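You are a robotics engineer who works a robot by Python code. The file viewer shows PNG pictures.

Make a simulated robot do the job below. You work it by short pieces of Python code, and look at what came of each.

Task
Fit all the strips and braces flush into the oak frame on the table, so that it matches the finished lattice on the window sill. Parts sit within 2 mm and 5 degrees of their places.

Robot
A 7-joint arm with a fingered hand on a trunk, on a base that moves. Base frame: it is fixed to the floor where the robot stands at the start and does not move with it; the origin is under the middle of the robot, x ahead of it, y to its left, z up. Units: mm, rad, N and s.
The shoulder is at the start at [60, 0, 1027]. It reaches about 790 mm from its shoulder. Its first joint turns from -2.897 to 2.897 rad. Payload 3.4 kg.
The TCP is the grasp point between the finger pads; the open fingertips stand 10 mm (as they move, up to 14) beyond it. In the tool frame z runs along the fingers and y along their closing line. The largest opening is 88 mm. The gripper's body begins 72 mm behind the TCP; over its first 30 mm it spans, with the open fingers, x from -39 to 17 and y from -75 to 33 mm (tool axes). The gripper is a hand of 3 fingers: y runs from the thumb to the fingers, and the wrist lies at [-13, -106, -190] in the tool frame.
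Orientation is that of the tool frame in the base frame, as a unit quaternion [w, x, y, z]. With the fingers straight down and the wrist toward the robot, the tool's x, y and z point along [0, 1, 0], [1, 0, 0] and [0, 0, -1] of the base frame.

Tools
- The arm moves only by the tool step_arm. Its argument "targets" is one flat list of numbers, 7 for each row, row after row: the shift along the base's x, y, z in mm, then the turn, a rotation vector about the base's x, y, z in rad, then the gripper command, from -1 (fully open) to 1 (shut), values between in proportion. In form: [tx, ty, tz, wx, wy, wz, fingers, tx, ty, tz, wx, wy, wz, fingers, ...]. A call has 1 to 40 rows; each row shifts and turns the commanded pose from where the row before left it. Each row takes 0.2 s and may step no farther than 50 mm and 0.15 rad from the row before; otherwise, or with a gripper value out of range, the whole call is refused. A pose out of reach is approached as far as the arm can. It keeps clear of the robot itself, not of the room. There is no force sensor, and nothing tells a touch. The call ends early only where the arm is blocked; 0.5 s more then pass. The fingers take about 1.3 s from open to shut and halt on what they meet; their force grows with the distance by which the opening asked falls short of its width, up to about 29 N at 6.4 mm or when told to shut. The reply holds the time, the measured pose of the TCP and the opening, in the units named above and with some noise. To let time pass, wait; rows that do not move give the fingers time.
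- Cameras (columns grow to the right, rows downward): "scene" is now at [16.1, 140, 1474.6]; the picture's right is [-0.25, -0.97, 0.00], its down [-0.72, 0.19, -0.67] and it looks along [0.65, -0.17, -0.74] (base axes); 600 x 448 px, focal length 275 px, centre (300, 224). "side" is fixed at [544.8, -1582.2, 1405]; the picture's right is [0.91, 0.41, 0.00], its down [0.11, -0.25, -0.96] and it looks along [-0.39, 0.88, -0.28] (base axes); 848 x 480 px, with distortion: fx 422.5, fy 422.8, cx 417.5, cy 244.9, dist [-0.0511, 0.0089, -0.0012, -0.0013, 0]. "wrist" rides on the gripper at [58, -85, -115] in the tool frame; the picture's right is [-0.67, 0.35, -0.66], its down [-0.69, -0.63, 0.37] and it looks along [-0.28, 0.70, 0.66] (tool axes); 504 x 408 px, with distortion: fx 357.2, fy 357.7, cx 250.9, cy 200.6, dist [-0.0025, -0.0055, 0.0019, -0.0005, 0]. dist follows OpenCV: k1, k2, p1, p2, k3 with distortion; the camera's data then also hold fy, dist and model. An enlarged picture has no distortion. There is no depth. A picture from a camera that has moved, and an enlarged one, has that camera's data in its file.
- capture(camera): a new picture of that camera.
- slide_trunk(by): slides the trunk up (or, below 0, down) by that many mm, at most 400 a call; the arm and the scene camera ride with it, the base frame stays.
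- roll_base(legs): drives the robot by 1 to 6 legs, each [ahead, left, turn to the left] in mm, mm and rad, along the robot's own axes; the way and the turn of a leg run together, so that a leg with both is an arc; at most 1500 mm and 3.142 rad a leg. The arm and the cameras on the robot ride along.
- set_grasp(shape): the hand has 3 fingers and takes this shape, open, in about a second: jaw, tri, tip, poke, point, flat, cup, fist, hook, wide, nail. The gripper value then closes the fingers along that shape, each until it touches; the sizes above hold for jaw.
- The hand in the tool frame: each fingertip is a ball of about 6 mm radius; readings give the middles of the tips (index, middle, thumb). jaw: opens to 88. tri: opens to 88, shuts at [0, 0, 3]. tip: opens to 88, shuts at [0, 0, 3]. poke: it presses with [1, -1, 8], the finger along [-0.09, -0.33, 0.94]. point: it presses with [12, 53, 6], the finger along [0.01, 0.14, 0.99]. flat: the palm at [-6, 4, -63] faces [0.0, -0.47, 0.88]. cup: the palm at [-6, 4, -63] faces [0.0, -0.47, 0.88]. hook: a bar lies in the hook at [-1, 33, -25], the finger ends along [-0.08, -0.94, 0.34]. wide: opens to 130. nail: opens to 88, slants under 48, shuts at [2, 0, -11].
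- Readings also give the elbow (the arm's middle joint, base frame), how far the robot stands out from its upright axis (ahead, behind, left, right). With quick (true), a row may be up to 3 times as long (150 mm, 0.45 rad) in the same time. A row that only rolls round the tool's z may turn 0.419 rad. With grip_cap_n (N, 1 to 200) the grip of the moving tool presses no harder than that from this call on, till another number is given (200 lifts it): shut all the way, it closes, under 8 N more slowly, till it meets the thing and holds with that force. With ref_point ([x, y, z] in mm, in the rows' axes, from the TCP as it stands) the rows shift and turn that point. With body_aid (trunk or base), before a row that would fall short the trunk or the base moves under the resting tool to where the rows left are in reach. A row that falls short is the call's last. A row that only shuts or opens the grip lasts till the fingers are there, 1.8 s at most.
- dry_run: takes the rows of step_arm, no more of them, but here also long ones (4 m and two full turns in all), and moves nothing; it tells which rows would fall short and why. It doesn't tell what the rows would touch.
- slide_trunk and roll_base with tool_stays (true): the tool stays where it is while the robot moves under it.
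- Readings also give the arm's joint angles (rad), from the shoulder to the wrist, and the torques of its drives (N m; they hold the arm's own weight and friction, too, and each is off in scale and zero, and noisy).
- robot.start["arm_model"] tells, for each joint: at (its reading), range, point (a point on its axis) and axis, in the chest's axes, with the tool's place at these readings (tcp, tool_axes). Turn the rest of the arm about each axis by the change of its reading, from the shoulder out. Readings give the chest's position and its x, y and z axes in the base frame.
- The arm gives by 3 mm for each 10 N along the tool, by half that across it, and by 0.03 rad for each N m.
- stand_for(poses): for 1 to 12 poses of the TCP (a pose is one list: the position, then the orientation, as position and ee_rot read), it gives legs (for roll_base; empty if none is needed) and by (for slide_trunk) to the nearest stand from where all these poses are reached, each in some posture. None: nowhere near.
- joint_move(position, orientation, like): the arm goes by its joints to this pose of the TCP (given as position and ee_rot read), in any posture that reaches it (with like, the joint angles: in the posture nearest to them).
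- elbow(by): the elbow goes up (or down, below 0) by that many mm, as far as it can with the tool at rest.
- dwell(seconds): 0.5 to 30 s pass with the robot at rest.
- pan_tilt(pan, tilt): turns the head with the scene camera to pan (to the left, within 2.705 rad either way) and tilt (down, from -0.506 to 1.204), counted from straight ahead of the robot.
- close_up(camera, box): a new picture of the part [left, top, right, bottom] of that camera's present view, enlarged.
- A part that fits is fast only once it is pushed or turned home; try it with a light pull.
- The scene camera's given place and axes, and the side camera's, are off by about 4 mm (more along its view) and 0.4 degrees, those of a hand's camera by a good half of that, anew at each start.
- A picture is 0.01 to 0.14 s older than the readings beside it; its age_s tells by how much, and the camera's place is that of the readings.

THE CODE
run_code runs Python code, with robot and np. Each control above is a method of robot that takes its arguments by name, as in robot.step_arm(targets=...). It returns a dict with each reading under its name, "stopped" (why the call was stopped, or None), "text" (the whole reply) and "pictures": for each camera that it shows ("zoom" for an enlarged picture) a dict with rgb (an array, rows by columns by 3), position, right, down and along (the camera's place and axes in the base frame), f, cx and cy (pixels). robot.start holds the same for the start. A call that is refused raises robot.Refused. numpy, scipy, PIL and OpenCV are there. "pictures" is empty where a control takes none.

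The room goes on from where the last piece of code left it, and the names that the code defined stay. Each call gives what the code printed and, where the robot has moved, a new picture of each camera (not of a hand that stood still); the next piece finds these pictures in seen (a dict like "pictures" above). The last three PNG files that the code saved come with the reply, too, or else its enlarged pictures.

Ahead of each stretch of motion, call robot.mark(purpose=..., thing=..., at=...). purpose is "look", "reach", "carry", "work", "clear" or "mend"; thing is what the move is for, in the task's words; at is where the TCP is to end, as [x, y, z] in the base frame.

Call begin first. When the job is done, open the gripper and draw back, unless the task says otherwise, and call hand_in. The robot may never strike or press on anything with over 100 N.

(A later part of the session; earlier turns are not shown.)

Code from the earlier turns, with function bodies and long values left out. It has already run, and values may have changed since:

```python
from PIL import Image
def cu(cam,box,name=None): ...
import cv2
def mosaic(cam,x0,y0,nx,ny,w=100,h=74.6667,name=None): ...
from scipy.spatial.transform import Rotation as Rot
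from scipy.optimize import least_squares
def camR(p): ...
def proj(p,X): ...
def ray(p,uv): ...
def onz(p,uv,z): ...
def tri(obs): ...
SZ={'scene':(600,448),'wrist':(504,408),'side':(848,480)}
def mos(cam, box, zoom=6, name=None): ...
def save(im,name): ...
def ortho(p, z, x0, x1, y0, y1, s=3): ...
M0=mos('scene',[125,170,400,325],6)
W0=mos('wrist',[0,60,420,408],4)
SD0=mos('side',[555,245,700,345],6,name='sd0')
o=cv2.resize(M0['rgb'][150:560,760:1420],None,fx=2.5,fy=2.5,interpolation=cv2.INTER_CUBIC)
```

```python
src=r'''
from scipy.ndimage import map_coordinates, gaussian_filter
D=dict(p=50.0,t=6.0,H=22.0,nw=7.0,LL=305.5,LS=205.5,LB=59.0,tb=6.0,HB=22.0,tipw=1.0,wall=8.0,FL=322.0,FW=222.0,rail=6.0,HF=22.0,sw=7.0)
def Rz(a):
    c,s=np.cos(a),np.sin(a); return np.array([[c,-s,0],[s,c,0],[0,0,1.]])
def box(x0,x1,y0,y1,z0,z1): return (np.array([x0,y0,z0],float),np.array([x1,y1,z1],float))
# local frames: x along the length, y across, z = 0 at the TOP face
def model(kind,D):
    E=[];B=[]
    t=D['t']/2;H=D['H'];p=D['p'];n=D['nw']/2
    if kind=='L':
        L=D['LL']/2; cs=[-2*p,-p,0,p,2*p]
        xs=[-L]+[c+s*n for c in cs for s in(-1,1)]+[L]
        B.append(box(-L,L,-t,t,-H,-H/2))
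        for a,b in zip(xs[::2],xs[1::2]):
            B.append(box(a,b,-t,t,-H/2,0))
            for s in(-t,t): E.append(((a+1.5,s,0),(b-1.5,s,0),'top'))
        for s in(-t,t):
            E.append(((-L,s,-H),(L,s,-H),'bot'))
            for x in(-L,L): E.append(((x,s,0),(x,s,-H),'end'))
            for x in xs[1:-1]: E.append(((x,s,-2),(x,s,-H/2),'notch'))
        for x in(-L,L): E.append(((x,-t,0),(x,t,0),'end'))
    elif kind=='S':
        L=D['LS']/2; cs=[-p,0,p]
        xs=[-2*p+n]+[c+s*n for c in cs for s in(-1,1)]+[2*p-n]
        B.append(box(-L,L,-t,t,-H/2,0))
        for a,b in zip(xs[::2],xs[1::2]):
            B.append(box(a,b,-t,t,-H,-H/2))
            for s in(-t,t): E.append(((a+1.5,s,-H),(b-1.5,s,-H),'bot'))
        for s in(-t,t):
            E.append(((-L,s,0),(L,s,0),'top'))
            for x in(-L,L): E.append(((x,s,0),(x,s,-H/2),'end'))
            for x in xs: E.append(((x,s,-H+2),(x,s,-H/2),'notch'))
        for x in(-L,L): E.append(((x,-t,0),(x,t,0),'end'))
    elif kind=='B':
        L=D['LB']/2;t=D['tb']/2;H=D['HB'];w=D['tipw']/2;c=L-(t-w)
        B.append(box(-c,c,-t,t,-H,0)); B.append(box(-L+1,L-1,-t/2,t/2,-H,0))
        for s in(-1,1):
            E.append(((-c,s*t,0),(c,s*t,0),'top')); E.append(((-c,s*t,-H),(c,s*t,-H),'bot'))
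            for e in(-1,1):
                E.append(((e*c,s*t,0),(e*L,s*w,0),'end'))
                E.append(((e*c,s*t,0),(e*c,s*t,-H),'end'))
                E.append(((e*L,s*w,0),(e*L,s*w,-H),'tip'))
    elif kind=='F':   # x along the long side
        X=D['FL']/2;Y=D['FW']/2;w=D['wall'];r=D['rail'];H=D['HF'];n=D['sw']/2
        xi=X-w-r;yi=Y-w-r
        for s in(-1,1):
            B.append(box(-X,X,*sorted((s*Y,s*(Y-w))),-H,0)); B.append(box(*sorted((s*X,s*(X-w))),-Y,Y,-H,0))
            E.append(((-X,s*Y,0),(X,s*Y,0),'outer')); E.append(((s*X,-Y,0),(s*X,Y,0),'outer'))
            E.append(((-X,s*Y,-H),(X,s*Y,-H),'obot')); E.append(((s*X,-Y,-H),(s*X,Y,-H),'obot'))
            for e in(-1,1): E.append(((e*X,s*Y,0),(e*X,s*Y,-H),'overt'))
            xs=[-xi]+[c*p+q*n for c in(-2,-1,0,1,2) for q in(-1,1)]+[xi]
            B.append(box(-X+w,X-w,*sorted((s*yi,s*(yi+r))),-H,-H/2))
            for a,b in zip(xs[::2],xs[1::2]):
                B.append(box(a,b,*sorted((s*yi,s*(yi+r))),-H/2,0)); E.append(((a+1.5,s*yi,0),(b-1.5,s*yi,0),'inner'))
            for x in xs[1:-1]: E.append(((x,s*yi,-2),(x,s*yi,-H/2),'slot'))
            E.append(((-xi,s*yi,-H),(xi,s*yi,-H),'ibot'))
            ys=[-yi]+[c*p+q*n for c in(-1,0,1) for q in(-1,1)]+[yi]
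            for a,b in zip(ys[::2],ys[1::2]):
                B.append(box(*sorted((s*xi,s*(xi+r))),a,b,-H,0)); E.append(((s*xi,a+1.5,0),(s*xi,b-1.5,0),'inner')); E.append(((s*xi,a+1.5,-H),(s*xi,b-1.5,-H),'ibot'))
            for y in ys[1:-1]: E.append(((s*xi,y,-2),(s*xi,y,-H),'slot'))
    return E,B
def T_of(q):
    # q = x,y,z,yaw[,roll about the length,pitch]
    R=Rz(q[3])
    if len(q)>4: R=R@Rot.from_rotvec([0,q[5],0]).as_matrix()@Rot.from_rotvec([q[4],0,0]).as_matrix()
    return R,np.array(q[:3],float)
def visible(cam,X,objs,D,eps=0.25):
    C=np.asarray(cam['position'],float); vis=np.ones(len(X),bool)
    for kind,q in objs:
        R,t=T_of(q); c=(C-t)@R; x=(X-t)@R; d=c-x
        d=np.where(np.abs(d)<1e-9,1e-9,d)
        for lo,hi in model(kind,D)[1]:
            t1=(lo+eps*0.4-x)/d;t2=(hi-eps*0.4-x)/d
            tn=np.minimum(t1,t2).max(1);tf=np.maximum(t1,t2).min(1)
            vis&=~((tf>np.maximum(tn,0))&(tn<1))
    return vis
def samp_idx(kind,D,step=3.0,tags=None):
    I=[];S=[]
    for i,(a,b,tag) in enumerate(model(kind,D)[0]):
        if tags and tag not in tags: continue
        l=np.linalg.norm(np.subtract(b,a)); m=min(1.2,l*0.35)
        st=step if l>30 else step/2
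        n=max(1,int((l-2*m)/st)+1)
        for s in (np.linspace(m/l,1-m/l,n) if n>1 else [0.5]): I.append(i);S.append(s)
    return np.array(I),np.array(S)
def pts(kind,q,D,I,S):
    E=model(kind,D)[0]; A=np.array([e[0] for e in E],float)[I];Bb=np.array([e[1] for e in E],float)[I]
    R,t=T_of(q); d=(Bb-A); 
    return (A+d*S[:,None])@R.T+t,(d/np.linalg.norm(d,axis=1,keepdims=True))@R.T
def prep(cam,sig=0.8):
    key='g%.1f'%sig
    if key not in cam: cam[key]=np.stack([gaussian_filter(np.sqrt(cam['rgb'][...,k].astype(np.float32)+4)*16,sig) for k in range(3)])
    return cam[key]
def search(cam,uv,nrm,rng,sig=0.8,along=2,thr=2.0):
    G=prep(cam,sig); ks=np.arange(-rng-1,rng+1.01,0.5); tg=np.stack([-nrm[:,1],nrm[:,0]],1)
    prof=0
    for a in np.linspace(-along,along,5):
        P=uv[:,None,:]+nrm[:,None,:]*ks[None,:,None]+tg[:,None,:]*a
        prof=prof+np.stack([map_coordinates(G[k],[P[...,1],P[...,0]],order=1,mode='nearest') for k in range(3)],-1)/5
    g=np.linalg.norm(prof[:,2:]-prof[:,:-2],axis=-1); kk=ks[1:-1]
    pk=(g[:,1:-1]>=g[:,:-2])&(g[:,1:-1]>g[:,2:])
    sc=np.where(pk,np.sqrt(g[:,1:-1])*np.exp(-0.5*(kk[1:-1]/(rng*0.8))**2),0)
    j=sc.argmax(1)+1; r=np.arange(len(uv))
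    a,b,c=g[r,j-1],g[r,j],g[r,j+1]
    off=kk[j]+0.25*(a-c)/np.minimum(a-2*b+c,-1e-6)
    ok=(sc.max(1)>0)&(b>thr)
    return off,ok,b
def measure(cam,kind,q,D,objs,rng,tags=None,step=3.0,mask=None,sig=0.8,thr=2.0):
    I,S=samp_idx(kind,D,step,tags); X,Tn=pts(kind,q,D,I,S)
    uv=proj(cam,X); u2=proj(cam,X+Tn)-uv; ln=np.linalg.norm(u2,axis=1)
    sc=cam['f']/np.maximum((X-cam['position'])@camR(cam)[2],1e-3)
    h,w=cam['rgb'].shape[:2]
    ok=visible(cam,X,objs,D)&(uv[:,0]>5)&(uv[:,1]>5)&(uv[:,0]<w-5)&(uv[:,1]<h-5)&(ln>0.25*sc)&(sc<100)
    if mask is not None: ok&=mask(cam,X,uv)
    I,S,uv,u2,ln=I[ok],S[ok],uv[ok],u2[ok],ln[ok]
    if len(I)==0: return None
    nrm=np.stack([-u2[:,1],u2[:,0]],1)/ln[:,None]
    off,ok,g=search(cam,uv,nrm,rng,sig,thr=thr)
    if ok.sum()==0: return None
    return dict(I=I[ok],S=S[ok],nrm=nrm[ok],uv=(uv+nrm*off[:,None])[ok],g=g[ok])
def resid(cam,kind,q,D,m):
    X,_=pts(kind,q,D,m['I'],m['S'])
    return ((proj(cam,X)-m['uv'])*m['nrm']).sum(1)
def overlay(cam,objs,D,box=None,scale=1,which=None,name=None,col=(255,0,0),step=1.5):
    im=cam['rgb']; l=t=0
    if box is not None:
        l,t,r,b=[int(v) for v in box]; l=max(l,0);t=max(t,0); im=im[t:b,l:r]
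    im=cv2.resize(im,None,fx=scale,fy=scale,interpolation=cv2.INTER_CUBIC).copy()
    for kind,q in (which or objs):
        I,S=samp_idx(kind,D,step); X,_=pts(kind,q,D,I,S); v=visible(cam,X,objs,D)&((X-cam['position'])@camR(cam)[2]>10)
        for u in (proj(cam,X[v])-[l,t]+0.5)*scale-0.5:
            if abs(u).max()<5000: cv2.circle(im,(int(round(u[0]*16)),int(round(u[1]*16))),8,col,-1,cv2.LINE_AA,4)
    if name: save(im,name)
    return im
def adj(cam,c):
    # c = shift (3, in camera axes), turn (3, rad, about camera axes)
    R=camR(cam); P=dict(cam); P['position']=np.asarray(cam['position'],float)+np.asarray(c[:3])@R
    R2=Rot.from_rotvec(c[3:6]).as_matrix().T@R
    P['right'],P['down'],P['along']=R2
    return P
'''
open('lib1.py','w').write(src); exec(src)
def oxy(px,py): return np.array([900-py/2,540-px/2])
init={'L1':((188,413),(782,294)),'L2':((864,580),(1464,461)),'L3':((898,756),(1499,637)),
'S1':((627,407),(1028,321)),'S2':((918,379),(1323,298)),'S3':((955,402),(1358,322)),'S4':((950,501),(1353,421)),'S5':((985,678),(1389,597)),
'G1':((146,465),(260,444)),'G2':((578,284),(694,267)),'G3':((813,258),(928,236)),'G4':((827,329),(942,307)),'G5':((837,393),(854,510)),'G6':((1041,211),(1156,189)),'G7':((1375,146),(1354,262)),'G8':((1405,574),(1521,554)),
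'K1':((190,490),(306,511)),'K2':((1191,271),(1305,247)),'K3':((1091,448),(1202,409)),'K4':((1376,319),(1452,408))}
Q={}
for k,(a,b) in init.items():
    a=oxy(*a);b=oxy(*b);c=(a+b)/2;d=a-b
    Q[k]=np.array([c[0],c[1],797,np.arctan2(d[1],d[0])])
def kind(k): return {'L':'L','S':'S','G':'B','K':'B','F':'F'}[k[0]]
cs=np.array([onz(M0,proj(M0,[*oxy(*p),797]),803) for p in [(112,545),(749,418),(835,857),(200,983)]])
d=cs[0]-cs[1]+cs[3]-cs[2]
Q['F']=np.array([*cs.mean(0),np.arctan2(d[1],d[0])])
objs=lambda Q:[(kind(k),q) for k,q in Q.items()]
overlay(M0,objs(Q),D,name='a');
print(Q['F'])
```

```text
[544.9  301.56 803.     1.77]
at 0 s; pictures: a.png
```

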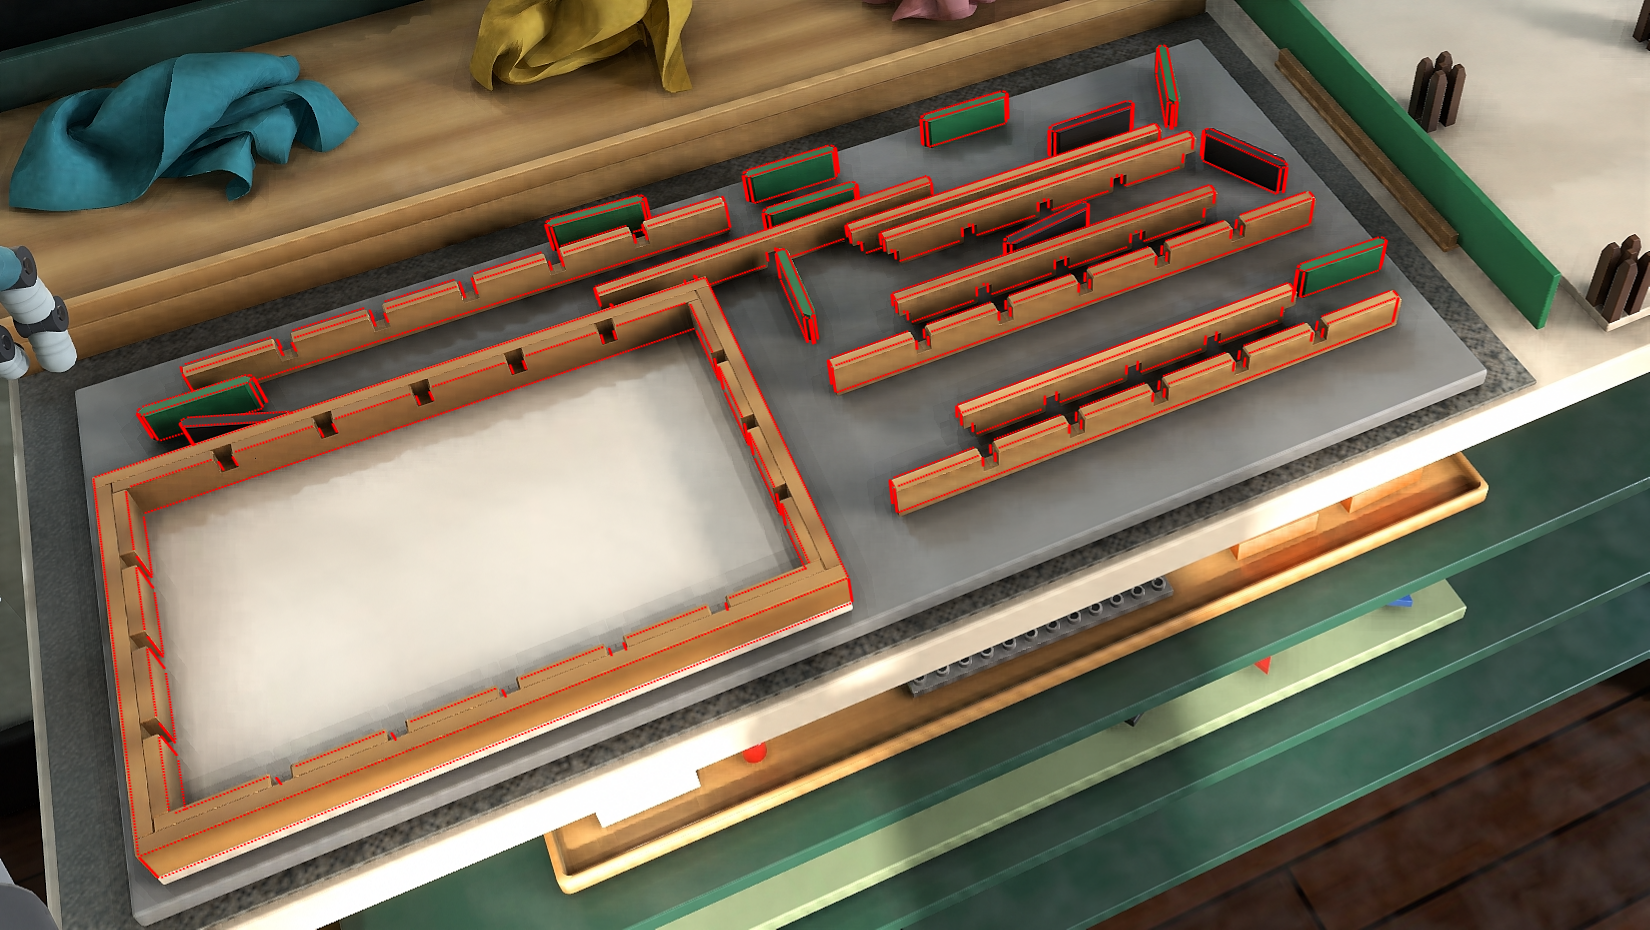

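```python
src=r'''
def finger_mask(cam,X,uv):
    # drop points on the hand (teal or pale blue-grey) in wrist pictures
    if 'hm' not in cam:
        im=cv2.GaussianBlur(cam['rgb'],(0,0),2).astype(int); r,g,b=im[...,0],im[...,1],im[...,2]
        m=((b>r+14)&(b>g-8)).astype(np.uint8)
        m=cv2.morphologyEx(m,cv2.MORPH_OPEN,np.ones((7,7),np.uint8))
        cam['hm']=cv2.dilate(m,np.ones((25,25),np.uint8))
    h,w=cam['hm'].shape
    return cam['hm'][uv[:,1].astype(int).clip(0,h-1),uv[:,0].astype(int).clip(0,w-1)]==0
def poly_mask(polys):
    def f(cam,X,uv):
        ok=np.ones(len(uv),bool)
        from matplotlib.path import Path
        for p in polys: ok&=~Path(p).contains_points(uv)
        return ok
    return f
def in_poly(poly,uv):
    poly=np.asarray(poly,np.float32)
    return np.array([cv2.pointPolygonTest(poly,(float(u),float(v)),False)>=0 for u,v in uv],bool)
def poly_mask(polys):
    def f(cam,X,uv):
        ok=np.ones(len(uv),bool)
        for p in polys: ok&=~in_poly(p,uv)
        return ok
    return f
'''
open('lib2.py','w').write(src); exec(src)
overlay(W0,objs(Q),D,name='a',scale=0.7); overlay(SD0,objs(Q),D,name='b',scale=1.4,step=8);
```

```text
at 0 s; pictures: a.png, b.png
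```

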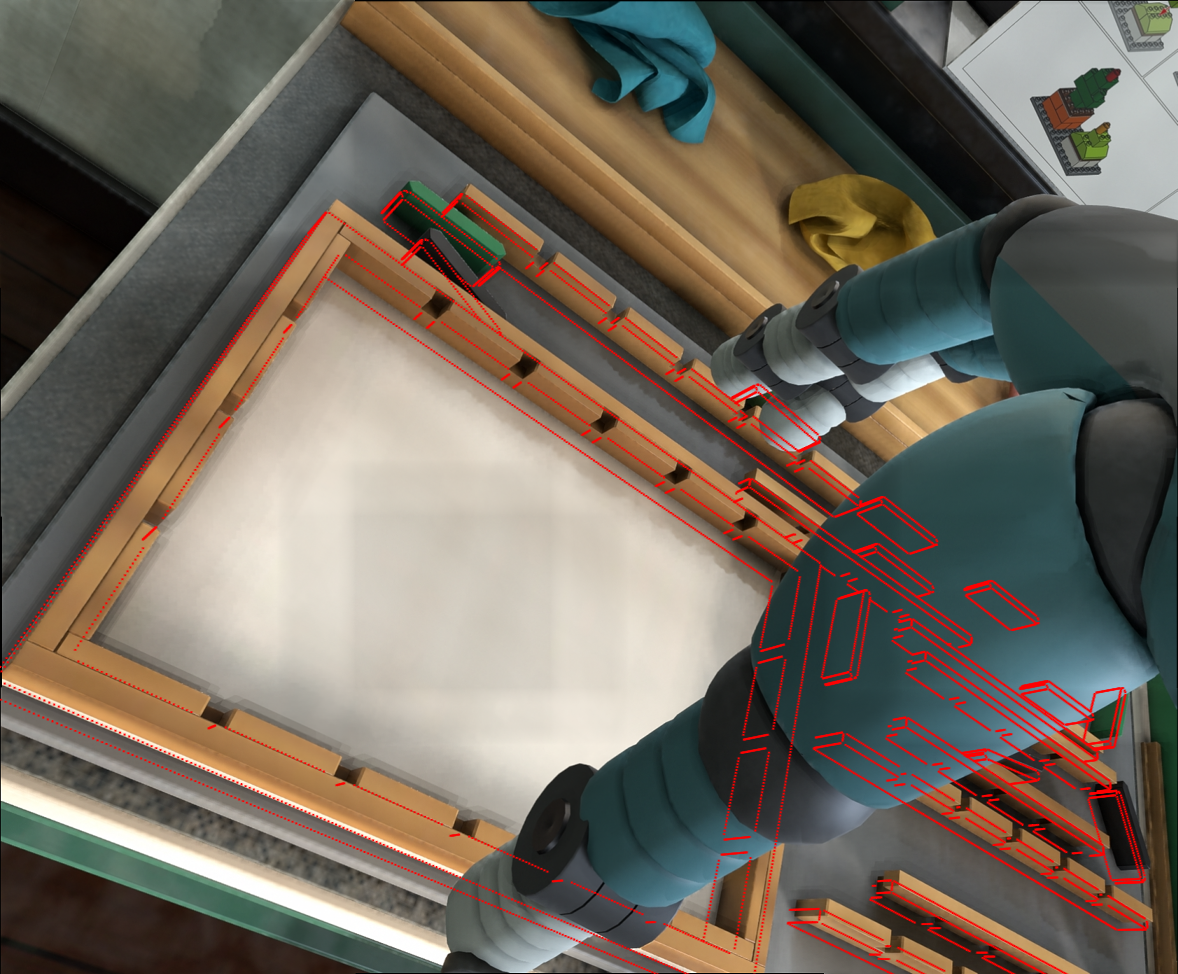

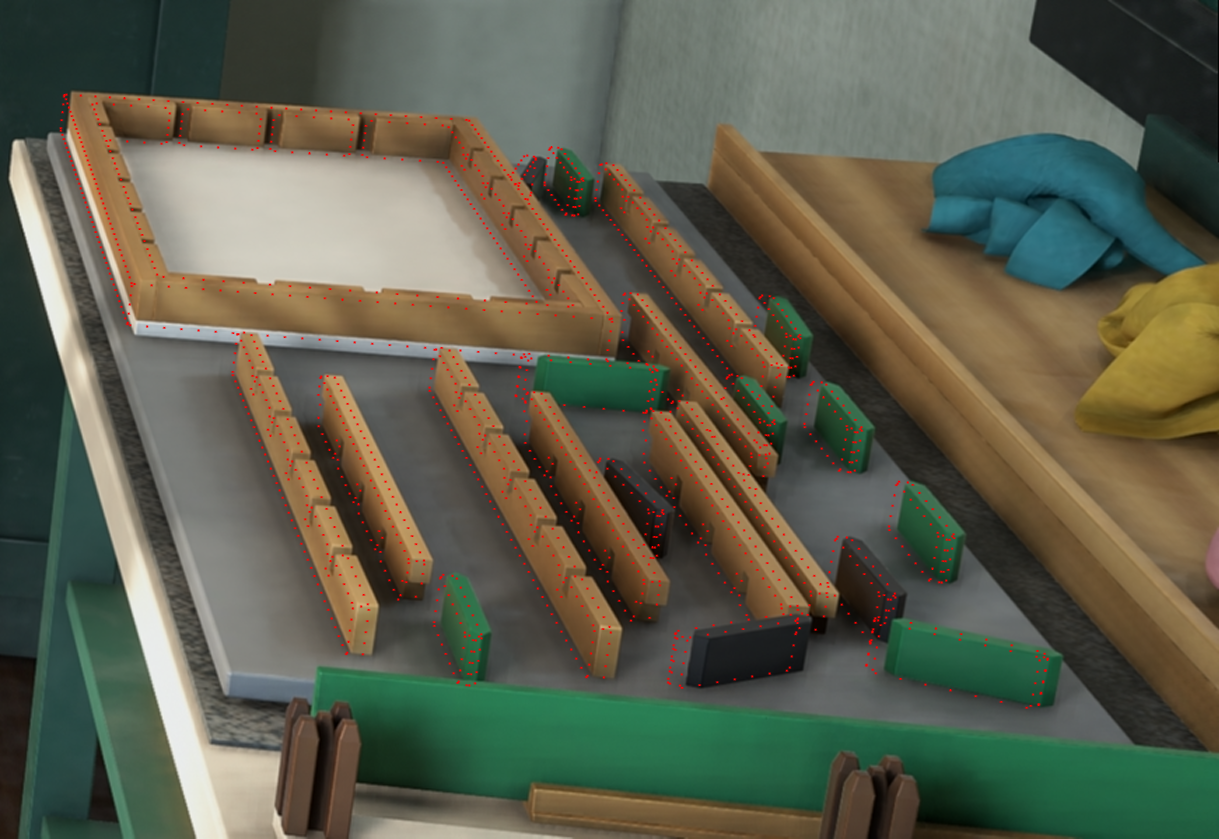

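```python
def loc(k,pt,Q_=None):
    R,t=T_of((Q_ or Q)[k]); return R@np.array(pt,float)+t
# local x ~ +v (left), local y ~ -u (toward the robot)
cw=[(loc('F',(161,-111,0)),(335,201)),(loc('L1',(152.7,-3,0)),(471,184)),(loc('F',(147,97,0)),(91,637)),(loc('L3',(152.7,-3,0)),(808,899)),(loc('S5',(102.7,-3,0)),(893,870))]
cs_=[(loc('F',(161,111,0)),(71,92)),(loc('F',(161,-111,0)),(472,118)),(loc('F',(-161,-111,0)),(620,313)),(loc('F',(-161,111,0)),(137,274)),(loc('L3',(-152.7,3,0)),(360,610)),(loc('L2',(-152.7,3,0)),(600,629))]
def pfit(cam,c,s):
    X=np.array([a for a,b in c]);U=np.array([b for a,b in c])/s
    r=least_squares(lambda x:np.r_[(proj(adj(cam,x),X)-U).ravel()/2,x[:3]/4,x[3:]/0.007],np.zeros(6),x_scale=[1,1,1,.002,.002,.002])
    print(r.x[:3],np.degrees(r.x[3:]),r.fun[:-6]*2); return r.x
C={'M':np.zeros(6),'W':pfit(W0,cw,0.7),'S':pfit(SD0,cs_,1.4)}
cams={'M':M0,'W':W0,'S':SD0}
for c in cams.values(): prep(c)
masks={'M':None,'S':None,'W':poly_mask([np.array([(440,975),(440,870),(580,755),(690,690),(760,590),(740,430),(700,370),(740,300),(1180,170),(1180,700),(890,830),(690,975)])/0.7])}
keys=list(Q); dk=['t','H','nw','LL','LS','LB','tb','HB','tipw','FL','FW','rail','HF','sw']
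def unpack(x):
    C_={k:x[6*i:6*i+6] for i,k in enumerate('MWS')}; o=18
    D_=dict(D); D_.update(zip(dk,x[o:o+len(dk)])); o+=len(dk)
    zb,zf=x[o:o+2]; o+=2; Q_={}
    for k in keys:
        z=zf if k=='F' else zb+(D_['HB'] if kind(k)=='B' else D_['H'])
        Q_[k]=np.array([x[o],x[o+1],z,x[o+2]]); o+=3
    return C_,D_,Q_
x=np.r_[C['M'],C['W'],C['S'],[D[k] for k in dk],775,803,np.concatenate([Q[k][[0,1,3]] for k in keys])]
xs=np.r_[[1,1,1,.002,.002,.002]*3,np.ones(len(dk)+2),[1,1,.01]*len(keys)]
import time
for rng in (7,5,3,2):
    t0=time.time()
    C,D1,Q1=unpack(x); ms=[]
    for c in 'MWS':
        ca=adj(cams[c],C[c])
        for k in keys:
            m=measure(ca,kind(k),Q1[k],D1,objs(Q1),rng*(0.6 if c=='S' else 1)+0.5,mask=masks[c],step=5,tags=None)
            if m: ms.append((c,k,m))
    def fun(x):
        C_,D_,Q_=unpack(x); ca={c:adj(cams[c],C_[c]) for c in 'MWS'}
        r=[resid(ca[c],kind(k),Q_[k],D_,m) for c,k,m in ms]
        pr=[np.r_[C_[c][:3]/s,C_[c][3:]/(s*0.00175)]*0.3 for c,s in zip('MWS',(2.5,1.6,2.5))]
        return np.concatenate(r+pr)
    r=least_squares(fun,x,x_scale=xs,loss='cauchy',f_scale=0.6 if rng<4 else 1.5,max_nfev=8); x=r.x
    C,D1,Q1=unpack(x)
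    print(rng,len(r.fun),np.median(abs(r.fun)),{k:round(float(D1[k]),2) for k in dk},x[18+len(dk):20+len(dk)],time.time()-t0)
for c in 'MWS': print(c,C[c][:3],np.degrees(C[c][3:]))
```

```text
[-3.21  1.15 -6.52] [-0.21  0.15 -0.74] [ 5.22  1.96  0.84  2.65 -6.67  0.03 11.4  -4.16 -8.66 -0.58]
[-0.31 -3.1   2.16] [-0.16 -0.06 -0.02] [-1.16 -1.3   1.8  -1.37 -0.94  2.79  0.2   4.86 -0.7  -3.75  0.8  -1.04]
7 6894 0.4026822162866084 {'t': 7.95, 'H': 21.62, 'nw': 8.44, 'LL': 304.78, 'LS': 204.87, 'LB': 58.08, 'tb': 7.12, 'HB': 22.0, 'tipw': 0.81, 'FL': 322.24, 'FW': 222.17, 'rail': 6.87, 'HF': 21.68, 'sw': 8.52} [776.8  806.44] 5.652358531951904
5 6772 0.221951382747343 {'t': 8.07, 'H': 21.53, 'nw': 8.66, 'LL': 304.34, 'LS': 204.65, 'LB': 57.69, 'tb': 7.46, 'HB': 21.67, 'tipw': 0.28, 'FL': 322.51, 'FW': 221.48, 'rail': 6.86, 'HF': 21.64, 'sw': 8.65} [778.8  808.44] 7.465838432312012
3 6748 0.16124273791382698 {'t': 8.11, 'H': 21.53, 'nw': 8.75, 'LL': 304.63, 'LS': 204.83, 'LB': 57.69, 'tb': 7.61, 'HB': 21.6, 'tipw': 0.14, 'FL': 322.36, 'FW': 221.57, 'rail': 6.87, 'HF': 21.64, 'sw': 8.63} [779.14 808.73] 8.107453346252441
2 6602 0.15104783609990302 {'t': 8.12, 'H': 21.53, 'nw': 8.76, 'LL': 304.7, 'LS': 204.84, 'LB': 57.69, 'tb': 7.64, 'HB': 21.59, 'tipw': 0.13, 'FL': 322.34, 'FW': 221.57, 'rail': 6.87, 'HF': 21.65, 'sw': 8.64} [779.27 808.86] 7.935014724731445
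M [ 8.   -5.69  1.24] [-0.01 -0.24  0.1 ]
W [-1.15 -1.14 -1.61] [-0.63  0.62 -0.73]
S [-1.06  3.54 -0.48] [ 0.13 -0.02 -0.1 ]
at 0 s; pictures: none, as the robot has not moved
```

```python
D.update(D1); Q=Q1
th=Q['F'][3]-np.pi/2; Rt=Rz(th)
def uvw(X): return (np.asarray(X)[...,:3]-Q['F'][:3])@Rt
print(np.degrees(th))
for k in keys: print(k,uvw(Q[k]),round(np.degrees(Q[k][3]-Q['F'][3]),1))
def outline(k,q):
    kd=kind(k)
    if kd=='B':
        L=D['LB']/2;t=D['tb']/2;c=L-t; P=[(L,0),(c,t),(-c,t),(-L,0),(-c,-t),(c,-t)]
    else:
        L={'L':D['LL'],'S':D['LS'],'F':D['FL']}[kd]/2; t=(D['FW'] if kd=='F' else D['t'])/2; P=[(L,t),(-L,t),(-L,-t),(L,-t)]
    R,t=T_of(q); return np.c_[P,np.zeros(len(P))]@R.T+t
def plan(Q_,extra=None,name='plan',s=2.4):
    im=np.full((int(380*s),int(730*s),3),235,np.uint8)
    f=lambda X:np.stack([(190-uvw(X)[...,1])*s,(250-uvw(X)[...,0])*s],-1)
    for v in range(-500,200,50):
        cv2.line(im,(int((190-v)*s),0),(int((190-v)*s),2000),(210,210,210),1); cv2.putText(im,str(v),(int((190-v)*s),12),0,0.45,(0,0,0))
    for u in range(-100,250,50):
        cv2.line(im,(0,int((250-u)*s)),(3000,int((250-u)*s)),(210,210,210),1); cv2.putText(im,str(u),(0,int((250-u)*s)),0,0.45,(0,0,0))
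    for k,q in Q_.items():
        P=f(outline(k,q)); col={'G':(0,140,60),'K':(30,30,30),'F':(200,170,130)}.get(k[0],(190,130,50))
        cv2.fillPoly(im,[(P*16).astype(np.int32)],col,cv2.LINE_AA,4) if k!='F' else cv2.polylines(im,[(P*16).astype(np.int32)],True,(120,70,20),2,cv2.LINE_AA,4)
    for k,q in Q_.items():
        c=f(q[:3]); cv2.putText(im,k,(int(c[0])-10,int(c[1])+5),0,0.6,(255,0,0),2)
    for X,r in (extra or []):
        c=f(X); cv2.circle(im,(int(c[0]*16),int(c[1]*16)),int(r*s*16),(0,0,255),1,cv2.LINE_AA,4)
    save(im,name)
plan(Q)
```

```text
11.257844572012326
L1 [173.05 -38.51  -8.05] 0.0
L2 [  24.83 -355.2    -8.05] -0.0
L3 [ -65.05 -355.26   -8.05] -0.0
S1 [ 134.86 -205.49   -8.05] 0.8
S2 [ 118.31 -352.01   -8.05] -0.0
S3 [ 103.12 -367.72   -8.05] -0.0
S4 [  54.79 -355.17   -8.05] -0.0
S5 [ -35.09 -355.29   -8.05] -0.0
G1 [152.57 109.8   -8.  ] 0.2
G2 [ 198.03 -120.32   -8.  ] -3.3
G3 [ 188.63 -238.22   -8.  ] -0.1
G4 [ 152.69 -238.18   -8.  ] -0.0
G5 [  89.77 -206.6    -8.  ] -94.0
G6 [ 188.59 -354.19   -8.  ] -0.1
G7 [ 162.51 -484.63   -8.  ] -109.2
G8 [ -25.37 -496.96   -8.  ] -1.7
K1 [126.39  92.59  -8.  ] -21.0
K2 [ 144.6  -422.09   -8.  ] 1.1
K3 [  72.36 -356.2    -8.  ] 8.9
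K4 [  79.59 -493.53   -8.  ] -60.4
F [0. 0. 0.] 0.0
at 0 s; pictures: plan.png
```

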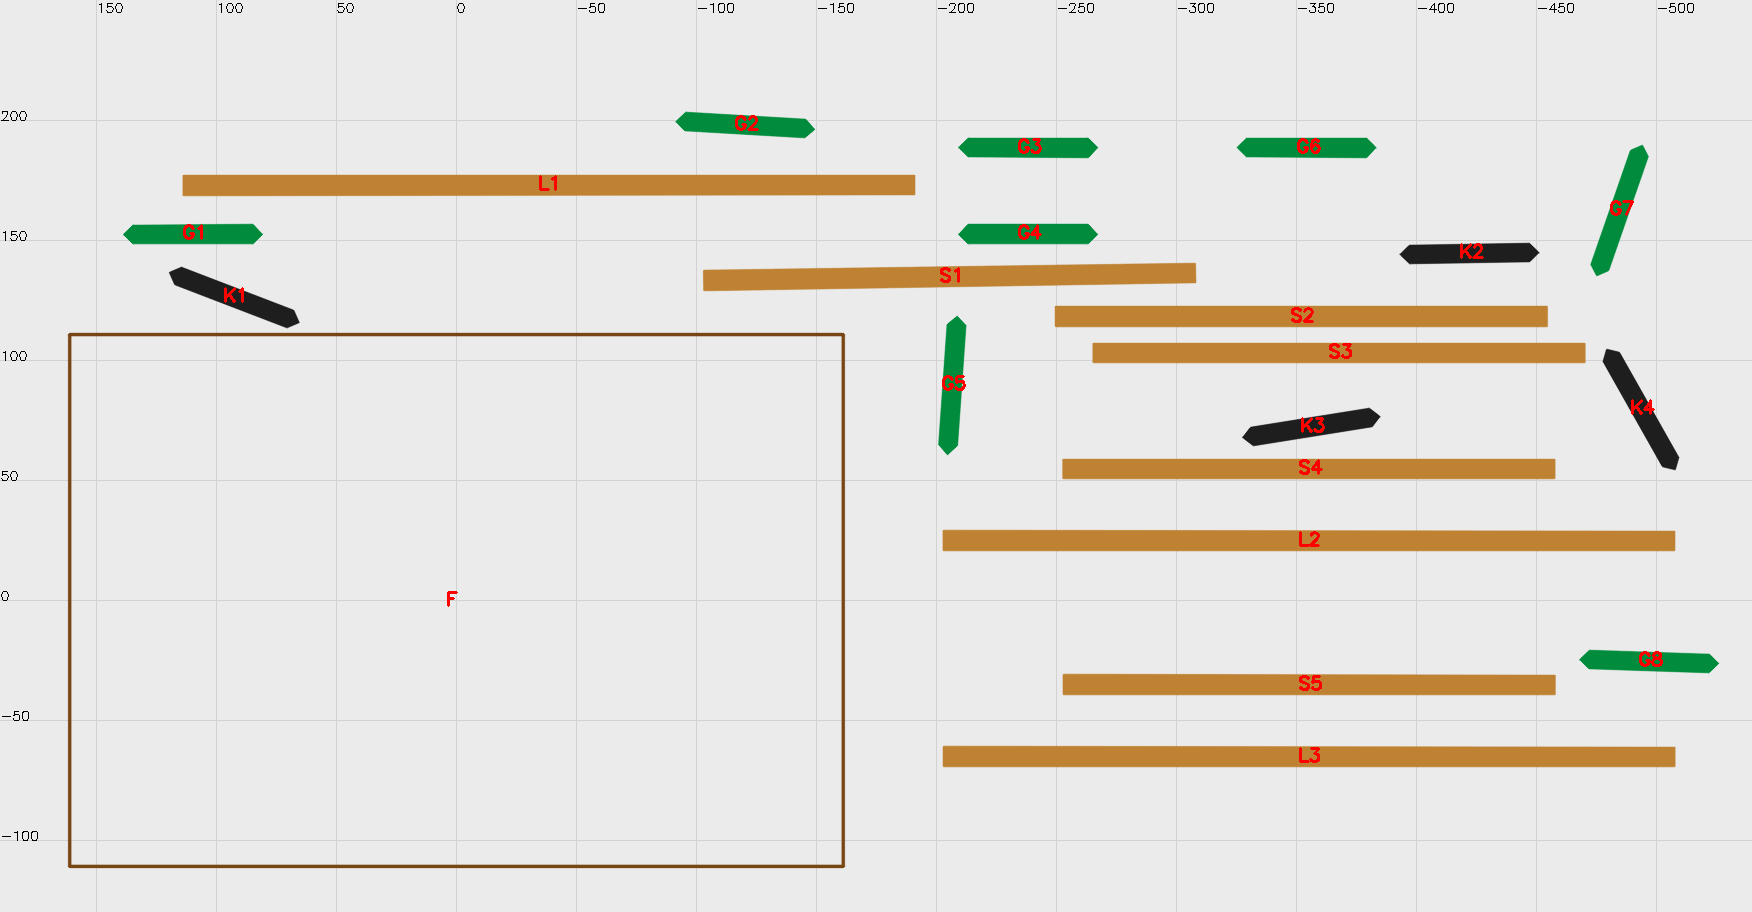

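```python
src=r'''
AM=robot.start['arm_model']
A_at=np.array(AM['at']);A_p=np.array(AM['point']);A_a=np.array(AM['axis']);A_a/=np.linalg.norm(A_a,axis=1,keepdims=True);A_rng=np.array(AM['range'])
def orthon(R):
    U,_,Vt=np.linalg.svd(np.array(R,float)); return U@Vt
A_R=orthon(np.array(AM['tool_axes']).T);A_t=np.array(AM['tcp'])
def fk(j,allp=False):
    R=np.eye(3);t=np.zeros(3);P=[]
    for i in range(7):
        P.append(R@A_p[i]+t)
        Ri=Rot.from_rotvec(A_a[i]*(j[i]-A_at[i])).as_matrix()
        t=R@(A_p[i]-Ri@A_p[i])+t;R=R@Ri
    return (R@A_R,R@A_t+t,np.array(P)) if allp else (R@A_R,R@A_t+t)
def q2R(q): return Rot.from_quat([q[1],q[2],q[3],q[0]]).as_matrix()
def R2q(R):
    q=Rot.from_matrix(R).as_quat(); return [float(q[3]),float(q[0]),float(q[1]),float(q[2])]
R0=np.array([[0,1,0],[1,0,0],[0,0,-1.]]).T
def Rdown(yaw): return Rz(yaw)@R0     # yaw = direction of tool y (thumb -> fingers)
def ik(Rw,tw,j0,w=0.02):
    def f(j):
        R,t=fk(j); return np.r_[(t-tw)/100,Rot.from_matrix(R@Rw.T).as_rotvec()*2,(j-j0)*w*0.1]
    r=least_squares(f,np.clip(j0,A_rng[:,0]+.06,A_rng[:,1]-.06),bounds=(A_rng[:,0]+.05,A_rng[:,1]-.05))
    return r.x,np.linalg.norm(r.fun[:3])*100,np.linalg.norm(r.fun[3:6])/2
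'''
open('lib3.py','w').write(src); exec(src)
R,t,P=fk(A_at,True); print(P,t)
for j4 in (0.035,0.3,0.6,1.0):
    j=A_at.copy(); j[3]=j4; print(j4,np.linalg.norm(fk(j,True)[2][5]-A_p[1]))
def W(u,v,w=0): return Q['F'][:3]+Rt@np.array([u,v,w],float)
poses=[list(W(189,-354,-12))+R2q(Rdown(th)),list(W(153,110,-12))+R2q(Rdown(th)),list(W(-25,-497,-12))+R2q(Rdown(th)),list(W(25,100,-4))+R2q(Rdown(th+np.pi/2)),list(W(25,125,-4))+R2q(Rdown(th+np.pi/4))]
r=robot.stand_for(poses=[[float(v) for v in p] for p in poses]); print(r['text'])
# table front edge and the robot's base from the pictures
print(uvw(onz(M0,np.array([[200,928],[1530,382],[1200,540],[1600,400]]),768)))
a=mos('side',[370,60,720,480],2,'a')
```

```text
[[  60.5   -1.2 -153.2]
 [  60.6   -1.4    0.3]
 [  45.4   58.3   48.3]
 [  42.9  206.5  159.9]
 [ 116.8  272.9  194.1]
 [ 304.7  364.8  223.1]
 [ 346.8  364.9  167.2]] [410.5 377.9  33.3]
0.035 572.0700612962448
0.3 574.8417838635072
0.6 565.9141662006291
1.0 534.4768271876362
legs: [[225.0, 0.0, 0.0], [0.0, 0.0, 0.262]]
by: 0.0
[[-135.61  156.96  -40.86]
 [-134.7  -551.28  -40.86]
 [-147.34 -332.76  -40.86]
 [-162.2  -578.27  -40.86]]
at 0 s; pictures: scene, wrist, side, a.png
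```

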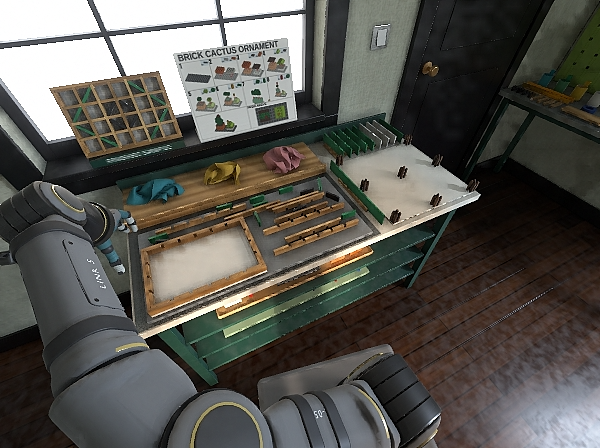

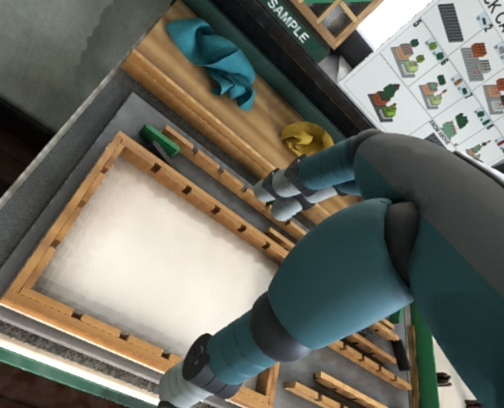

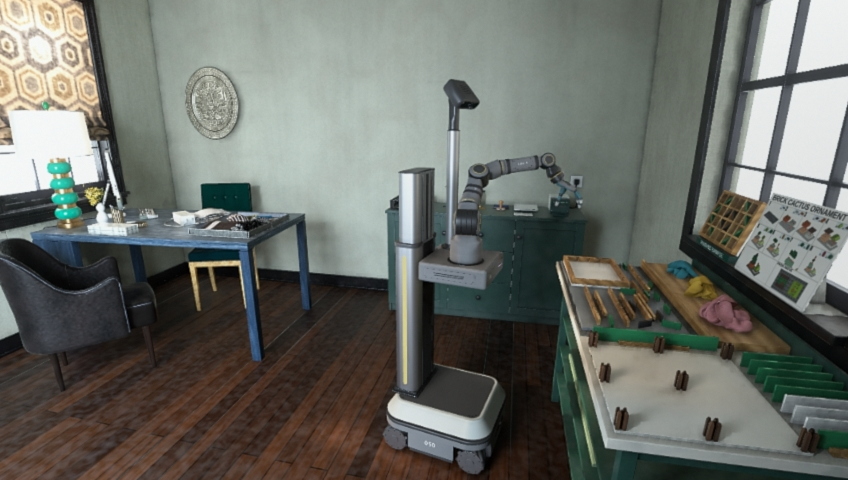

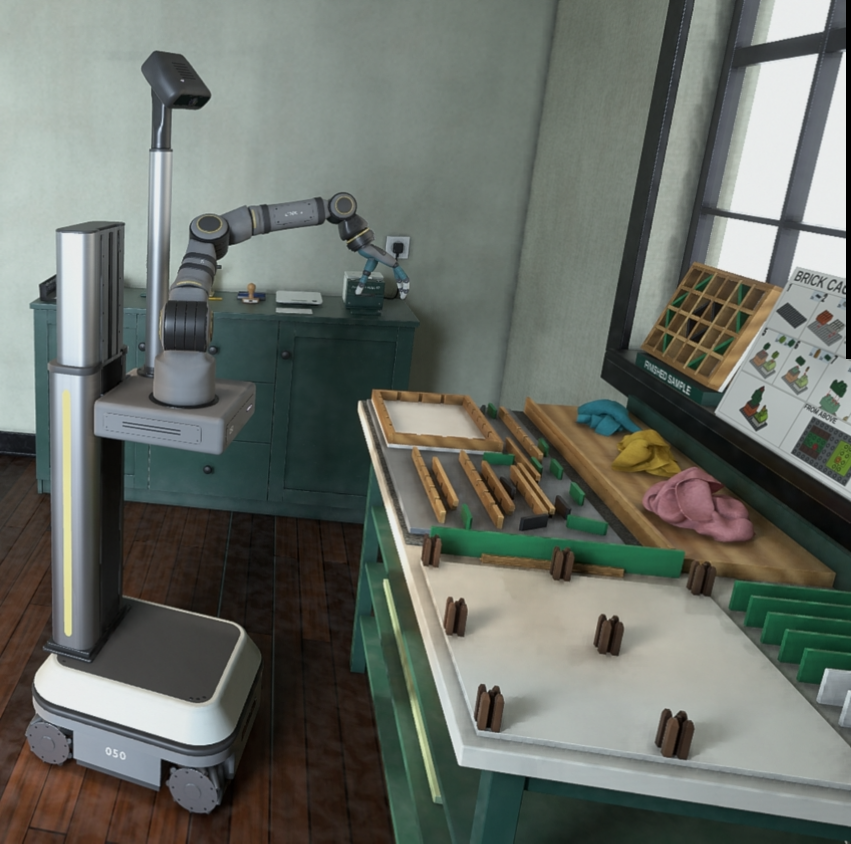

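```python
print('wheels',onz(a,np.array([[197,812],[50,765],[232,780]]),0))
print('table corner',[uvw(tri([(adj(M0,C['M']),(138,928)),(adj(SD0,C['S']),(49/1.4,134/1.4))])[0])])
print('table edge',uvw(onz(adj(SD0,C['S']),np.array([[14,141],[200,745]])/1.4,Q['F'][2]-41)))
def segd(C0,X,a,b):
    s=np.linspace(0,1,12)[:,None]; P=a+(b-a)*s
    d=(X-C0); d/=np.linalg.norm(d,axis=1,keepdims=True)
    return np.linalg.norm(np.cross((P-C0)[None],d[:,None]),axis=-1).min(1)
def ik_sw(Rw,tw,sw):
    Wc=tw+Rw@np.array([-13,-106,-190.]); S=A_p[1]; n=(Wc-S)/np.linalg.norm(Wc-S)
    up=np.array([0,0,1.])-n*n[2]; up/=np.linalg.norm(up); lf=np.cross(up,n); e=np.cos(sw)*up+np.sin(sw)*lf
    best=None
    for j0 in (A_at,np.array([0,.8,0,1.5,0,1,0.]),np.array([-1,-.9,-1.6,1.3,-.6,1.1,-.5])):
        def f(j):
            R,t,P=fk(j,True); E=P[3]-S; E-=n*(E@n)
            return np.r_[(t-tw)/100,Rot.from_matrix(R@Rw.T).as_rotvec()*2,(E/np.linalg.norm(E)-e)*0.3]
        r=least_squares(f,j0,bounds=(A_rng[:,0],A_rng[:,1]))
        if best is None or r.cost<best.cost-1e-6: best=r
    return best.x,best.cost
for bv in (-183,-100):
  for nm,(u,v,yaw) in {'L':(0,22,0),'S':(25,0,np.pi/2),'S-':(25,0,-np.pi/2),'B+':(25,25,np.pi/4),'B-':(25,25,-np.pi/4),'pickL3':(-65,-333,0)}.items():
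    tw=np.array([u+440,v-bv,805-1027.]); 
    for sw in (0.8,0,-0.8):
        j,c=ik_sw(Rdown(yaw),tw,sw); R,t,P=fk(j,True); C0=np.array([18,140,448.])
        X=np.array([[440,-bv+150,-220],[440,-bv-150,-220],[540,-bv,-220],[340,-bv,-220],tw])
        d=np.min([segd(C0,X,P[1],P[3])-55,segd(C0,X,P[3],P[5])-45,segd(C0,X,P[5],t-R[:,2]*80-R[:,1]*20)-40],0)
        print(bv,nm,sw,j,round(c,4),'free L,R,far,near,tcp',d.round(0))
```

```text
wheels [[ 182.19 -201.39    0.  ]
 [-169.77 -209.29    0.  ]
 [ 228.67  -82.05    0.  ]]
table corner [array([-121.08,  174.58,  -32.87])]
table edge [[-136.91  186.59  -41.  ]
 [-134.82 -579.73  -41.  ]]
-183 L 0.8 [ 1.52 -0.91  2.01  2.14  1.58  0.3  -0.6 ] 0.0 free L,R,far,near,tcp [ 17.  81.   7.  -8. -36.]
-183 L 0 [-0.62  0.47 -0.    2.14 -1.62  0.36  2.13] 0.0 free L,R,far,near,tcp [ 41. -32.  -9.  22. -33.]
-183 L -0.8 [ 0.39  0.91  1.13  2.14 -1.93  0.99  1.93] 0.0 free L,R,far,near,tcp [ 41. -14.  -4.  33. -32.]
-183 S 0.8 [ 2.2  -1.02  2.15  1.72  1.6   1.36 -2.25] 0.0 free L,R,far,near,tcp [  9.   9. -22. -31. -43.]
-183 S 0 [-0.19  0.7  -0.    1.72  0.93  0.83 -2.07] 0.0 free L,R,far,near,tcp [125.   8. -22.  84.   7.]
-183 S -0.8 [ 0.57  1.02  0.99  1.72 -0.26  0.64 -1.29] 0.0 free L,R,far,near,tcp [125.  66. -22. 108.   7.]
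-183 S- 0.8 [ 1.94 -1.14  2.23  1.36  0.27  1.29  1.98] 0.0 free L,R,far,near,tcp [-32.  65. -12. -12.  10.]
-183 S- 0 [-0.64  0.89 -0.    1.36 -0.52  1.35  2.45] 0.0 free L,R,far,near,tcp [ 39. -27. -40.   5. -24.]
-183 S- -0.8 [-0.07  1.14  0.91  1.36 -1.2   1.69  2.74] 0.0 free L,R,far,near,tcp [ 63. -11. -18.  82.  10.]
-183 B+ 0.8 [ 1.85 -0.94  2.05  2.03  1.93  0.86 -1.74] 0.0 free L,R,far,near,tcp [ -0.  38. -26. -20. -29.]
-183 B+ 0 [-0.36  0.53 -0.    2.03  1.63  0.25 -1.99] 0.0 free L,R,far,near,tcp [ 91.  -6. -26.  63.  -6.]
-183 B+ -0.8 [ 0.58  0.94  1.09  2.03  1.45 -0.37 -2.3 ] 0.0 free L,R,far,near,tcp [ 91.  14. -26.  94.  -6.]
-183 B- 0.8 [ 1.67 -1.02  2.14  1.73  0.24  0.7   1.39] 0.0 free L,R,far,near,tcp [-39.  88.  10.  23.  -2.]
-183 B- 0 [-0.71  0.69 -0.    1.73 -0.88  0.89  2.13] 0.0 free L,R,far,near,tcp [  6. -37. -29.   3. -27.]
-183 B- -0.8 [ 0.05  1.02  0.99  1.73 -1.56  1.41  2.34] 0.0 free L,R,far,near,tcp [  7.  12. -35.  69.  -5.]
-183 pickL3 0.8 [ 2.58 -0.85  1.9   2.44  2.01  1.04 -2.09] 0.0 free L,R,far,near,tcp [ 97. -30.  24.  50. -11.]
-183 pickL3 0 [ 0.66  0.3   0.    2.44 -1.26 -0.4   0.68] 0.0 free L,R,far,near,tcp [203. 105. 165. 149.  -5.]
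-183 pickL3 -0.8 [ 1.88  0.85  1.25  2.44  1.22 -0.29 -2.23] 0.0 free L,R,far,near,tcp [254. 159. 235. 173.  -5.]
-100 L 0.8 [ 1.63 -0.88  1.95  2.31  2.02  0.42 -1.21] 0.0 free L,R,far,near,tcp [  9.  60.   2.  -3. -39.]
-100 L 0 [-0.39  0.37 -0.    2.31  1.   -0.27 -0.67] 0.0 free L,R,far,near,tcp [ 65. -27.  -2.  27. -24.]
-100 L -0.8 [ 0.74  0.87  1.19  2.31  1.09 -0.88 -1.28] 0.0 free L,R,far,near,tcp [ 65. -27.   2.  31. -24.]
-100 S 0.8 [ 2.38 -1.01  2.14  1.76  1.52  1.44 -2.41] 0.0 free L,R,far,near,tcp [  6.  12. -36. -35. -44.]
-100 S 0 [ 0.01  0.68 -0.    1.76  0.85  0.92 -2.19] 0.0 free L,R,far,near,tcp [133.   1. -13.  68.  10.]
-100 S -0.8 [ 0.78  1.01  1.    1.76 -0.23  0.74 -1.47] 0.0 free L,R,far,near,tcp [133.  64. -13. 108.  10.]
-100 S- 0.8 [ 1.96 -1.05  2.17  1.62  0.25  1.08  1.84] 0.0 free L,R,far,near,tcp [-39.  76. -21.  -0.   7.]
-100 S- 0 [-0.49  0.75 -0.    1.62 -0.61  1.18  2.42] 0.0 free L,R,far,near,tcp [ 47. -31. -33.  -1. -17.]
-100 S- -0.8 [ 0.21  1.05  0.97  1.62 -1.28  1.61  2.73] 0.0 free L,R,far,near,tcp [ 68.   1. -21.  76.   7.]
-100 B+ 0.8 [ 2.02 -0.92  2.02  2.12  1.92  1.01 -1.94] 0.0 free L,R,far,near,tcp [-32.  33. -21. -26. -42.]
-100 B+ 0 [-0.13  0.48 -0.    2.12  1.55  0.38 -2.1 ] 0.0 free L,R,far,near,tcp [ 99.  -6. -21.  55.  -4.]
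-100 B+ -0.8 [ 0.87  0.92  1.12  2.12 -1.46  0.29  0.44] 0.0 free L,R,far,near,tcp [ 99.  10. -21.  94.  -4.]
-100 B- 0.8 [ 1.7  -0.96  2.07  1.97  0.33  0.5   1.17] 0.0 free L,R,far,near,tcp [-35.  92.   0.  27.  -5.]
-100 B- 0 [-0.54  0.56 -0.    1.97 -1.05  0.74  2.17] 0.0 free L,R,far,near,tcp [ 15. -41. -38.   3. -19.]
-100 B- -0.8 [ 0.36  0.95  1.07  1.97 -1.66  1.33  2.32] 0.0 free L,R,far,near,tcp [ 15.   9. -34.  67.  -7.]
-100 pickL3 0.8 [-0.19  0.9  -1.15  2.2   1.88  1.13 -2.12] 0.0 free L,R,far,near,tcp [133. -14.  60.  60.  -3.]
-100 pickL3 0 [ 0.86  0.43  0.    2.2   1.47  0.48 -2.21] 0.0 free L,R,far,near,tcp [206.  97. 168. 129.   1.]
-100 pickL3 -0.8 [ 1.91  0.9   1.15  2.2  -1.13  0.25 -0.03] 0.0 free L,R,far,near,tcp [227. 153. 217. 141.   1.]
at 0 s; pictures: none, as the robot has not moved
```

```python
rs=[robot.capture(camera='wrist') for i in range(8)]
print(rs[0]['text'])
for r in rs: print(r['position'],r['ee_rot'],r['pictures']['wrist']['position'],r['pictures']['wrist']['along'].round(4).tolist(),r['robot x, y, heading'],r['joint angles'])
Ma=adj(M0,C['M']);Sa=adj(SD0,C['S']);Wa=adj(W0,C['W'])
# tray rim: top front edge as a line along v
for cam,uv in ((Ma,(600,140)),(Ma,(900,57)),(Sa,(724/1.4,124/1.4)),(Sa,(1000/1.4,443/1.4))):
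    print([uvw(onz(cam,np.array(uv),Q['F'][2]+dz)).round(1).tolist() for dz in (0,10,20,30)])
```

```text
taken
Traceback (most recent call last):
  File "code13", line 4, in <module>
    for r in rs: print(r['position'],r['ee_rot'],r['pictures']['wrist']['position'],r['pictures']['wrist']['along'].round(4).tolist(),r['robot x, y, heading'],r['joint angles'])
                       ~^^^^^^^^^^^^
KeyError: 'position'
at 0 s; pictures: none, as the robot has not moved
```

```python
print(rs[0].keys())
for r in rs: print(r['pictures']['wrist']['position'],r['pictures']['wrist']['along'].round(4).tolist())
Ma=adj(M0,C['M']);Sa=adj(SD0,C['S']);Wa=adj(W0,C['W'])
for cam,uv in ((Ma,(600,140)),(Ma,(900,57)),(Sa,(724/1.4,124/1.4)),(Sa,(1000/1.4,443/1.4))):
    print([uvw(onz(cam,np.array(uv),Q['F'][2]+dz)).round(1).tolist() for dz in (0,10,20,30)])
r=robot.dry_run(targets=[100,0,-100,0,0,0.1,0]); print(r)
Rw=q2R(robot.start['ee_rot']); pw=robot.start['pictures']['wrist']
print((pw['position']-robot.start['position'])@Rw, camR(pw)@Rw)
```

```text
dict_keys(['stopped', 'text', 'taken', 'pictures'])
[ 324.1  439.6 1171.8] [0.6956, -0.2845, -0.6597]
[ 324.1  439.6 1171.8] [0.6956, -0.2845, -0.6597]
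[ 324.1  439.6 1171.8] [0.6956, -0.2845, -0.6597]
[ 324.1  439.6 1171.8] [0.6956, -0.2845, -0.6597]
[ 324.1  439.6 1171.8] [0.6956, -0.2845, -0.6597]
[ 324.1  439.6 1171.8] [0.6956, -0.2845, -0.6597]
[ 324.1  439.6 1171.8] [0.6956, -0.2845, -0.6597]
[ 324.1  439.6 1171.8] [0.6956, -0.2845, -0.6597]
[[248.2, -139.0, 0.0], [236.3, -137.8, 10.0], [224.3, -136.6, 20.0], [212.4, -135.4, 30.0]]
[[242.1, -333.2, 0.0], [230.2, -329.1, 10.0], [218.3, -325.0, 20.0], [206.5, -320.9, 30.0]]
[[246.0, 179.0, 0.0], [235.6, 144.9, 10.0], [225.2, 110.8, 20.0], [214.8, 76.6, 30.0]]
[[233.1, -292.1, 0.0], [222.9, -318.3, 10.0], [212.8, -344.4, 20.0], [202.6, -370.6, 30.0]]
{'stopped': None, 'text': 'every row is in reach\nfingertips at the last pose, as now bent (base frame): [[558.0, 390.0, 958.0], [561.0, 376.0, 957.0], [460.0, 375.0, 959.0]]', 'every row is in reach': '', 'fingertips at the last pose, as now bent (base frame)': [[558.0, 390.0, 958.0], [561.0, 376.0, 957.0], [460.0, 375.0, 959.0]], 'pictures': {}}
[  59.18  -85.09 -113.66] [[-0.67  0.35 -0.66]
 [-0.68 -0.63  0.37]
 [-0.29  0.7   0.66]]
at 0 s; pictures: scene, wrist, side
```

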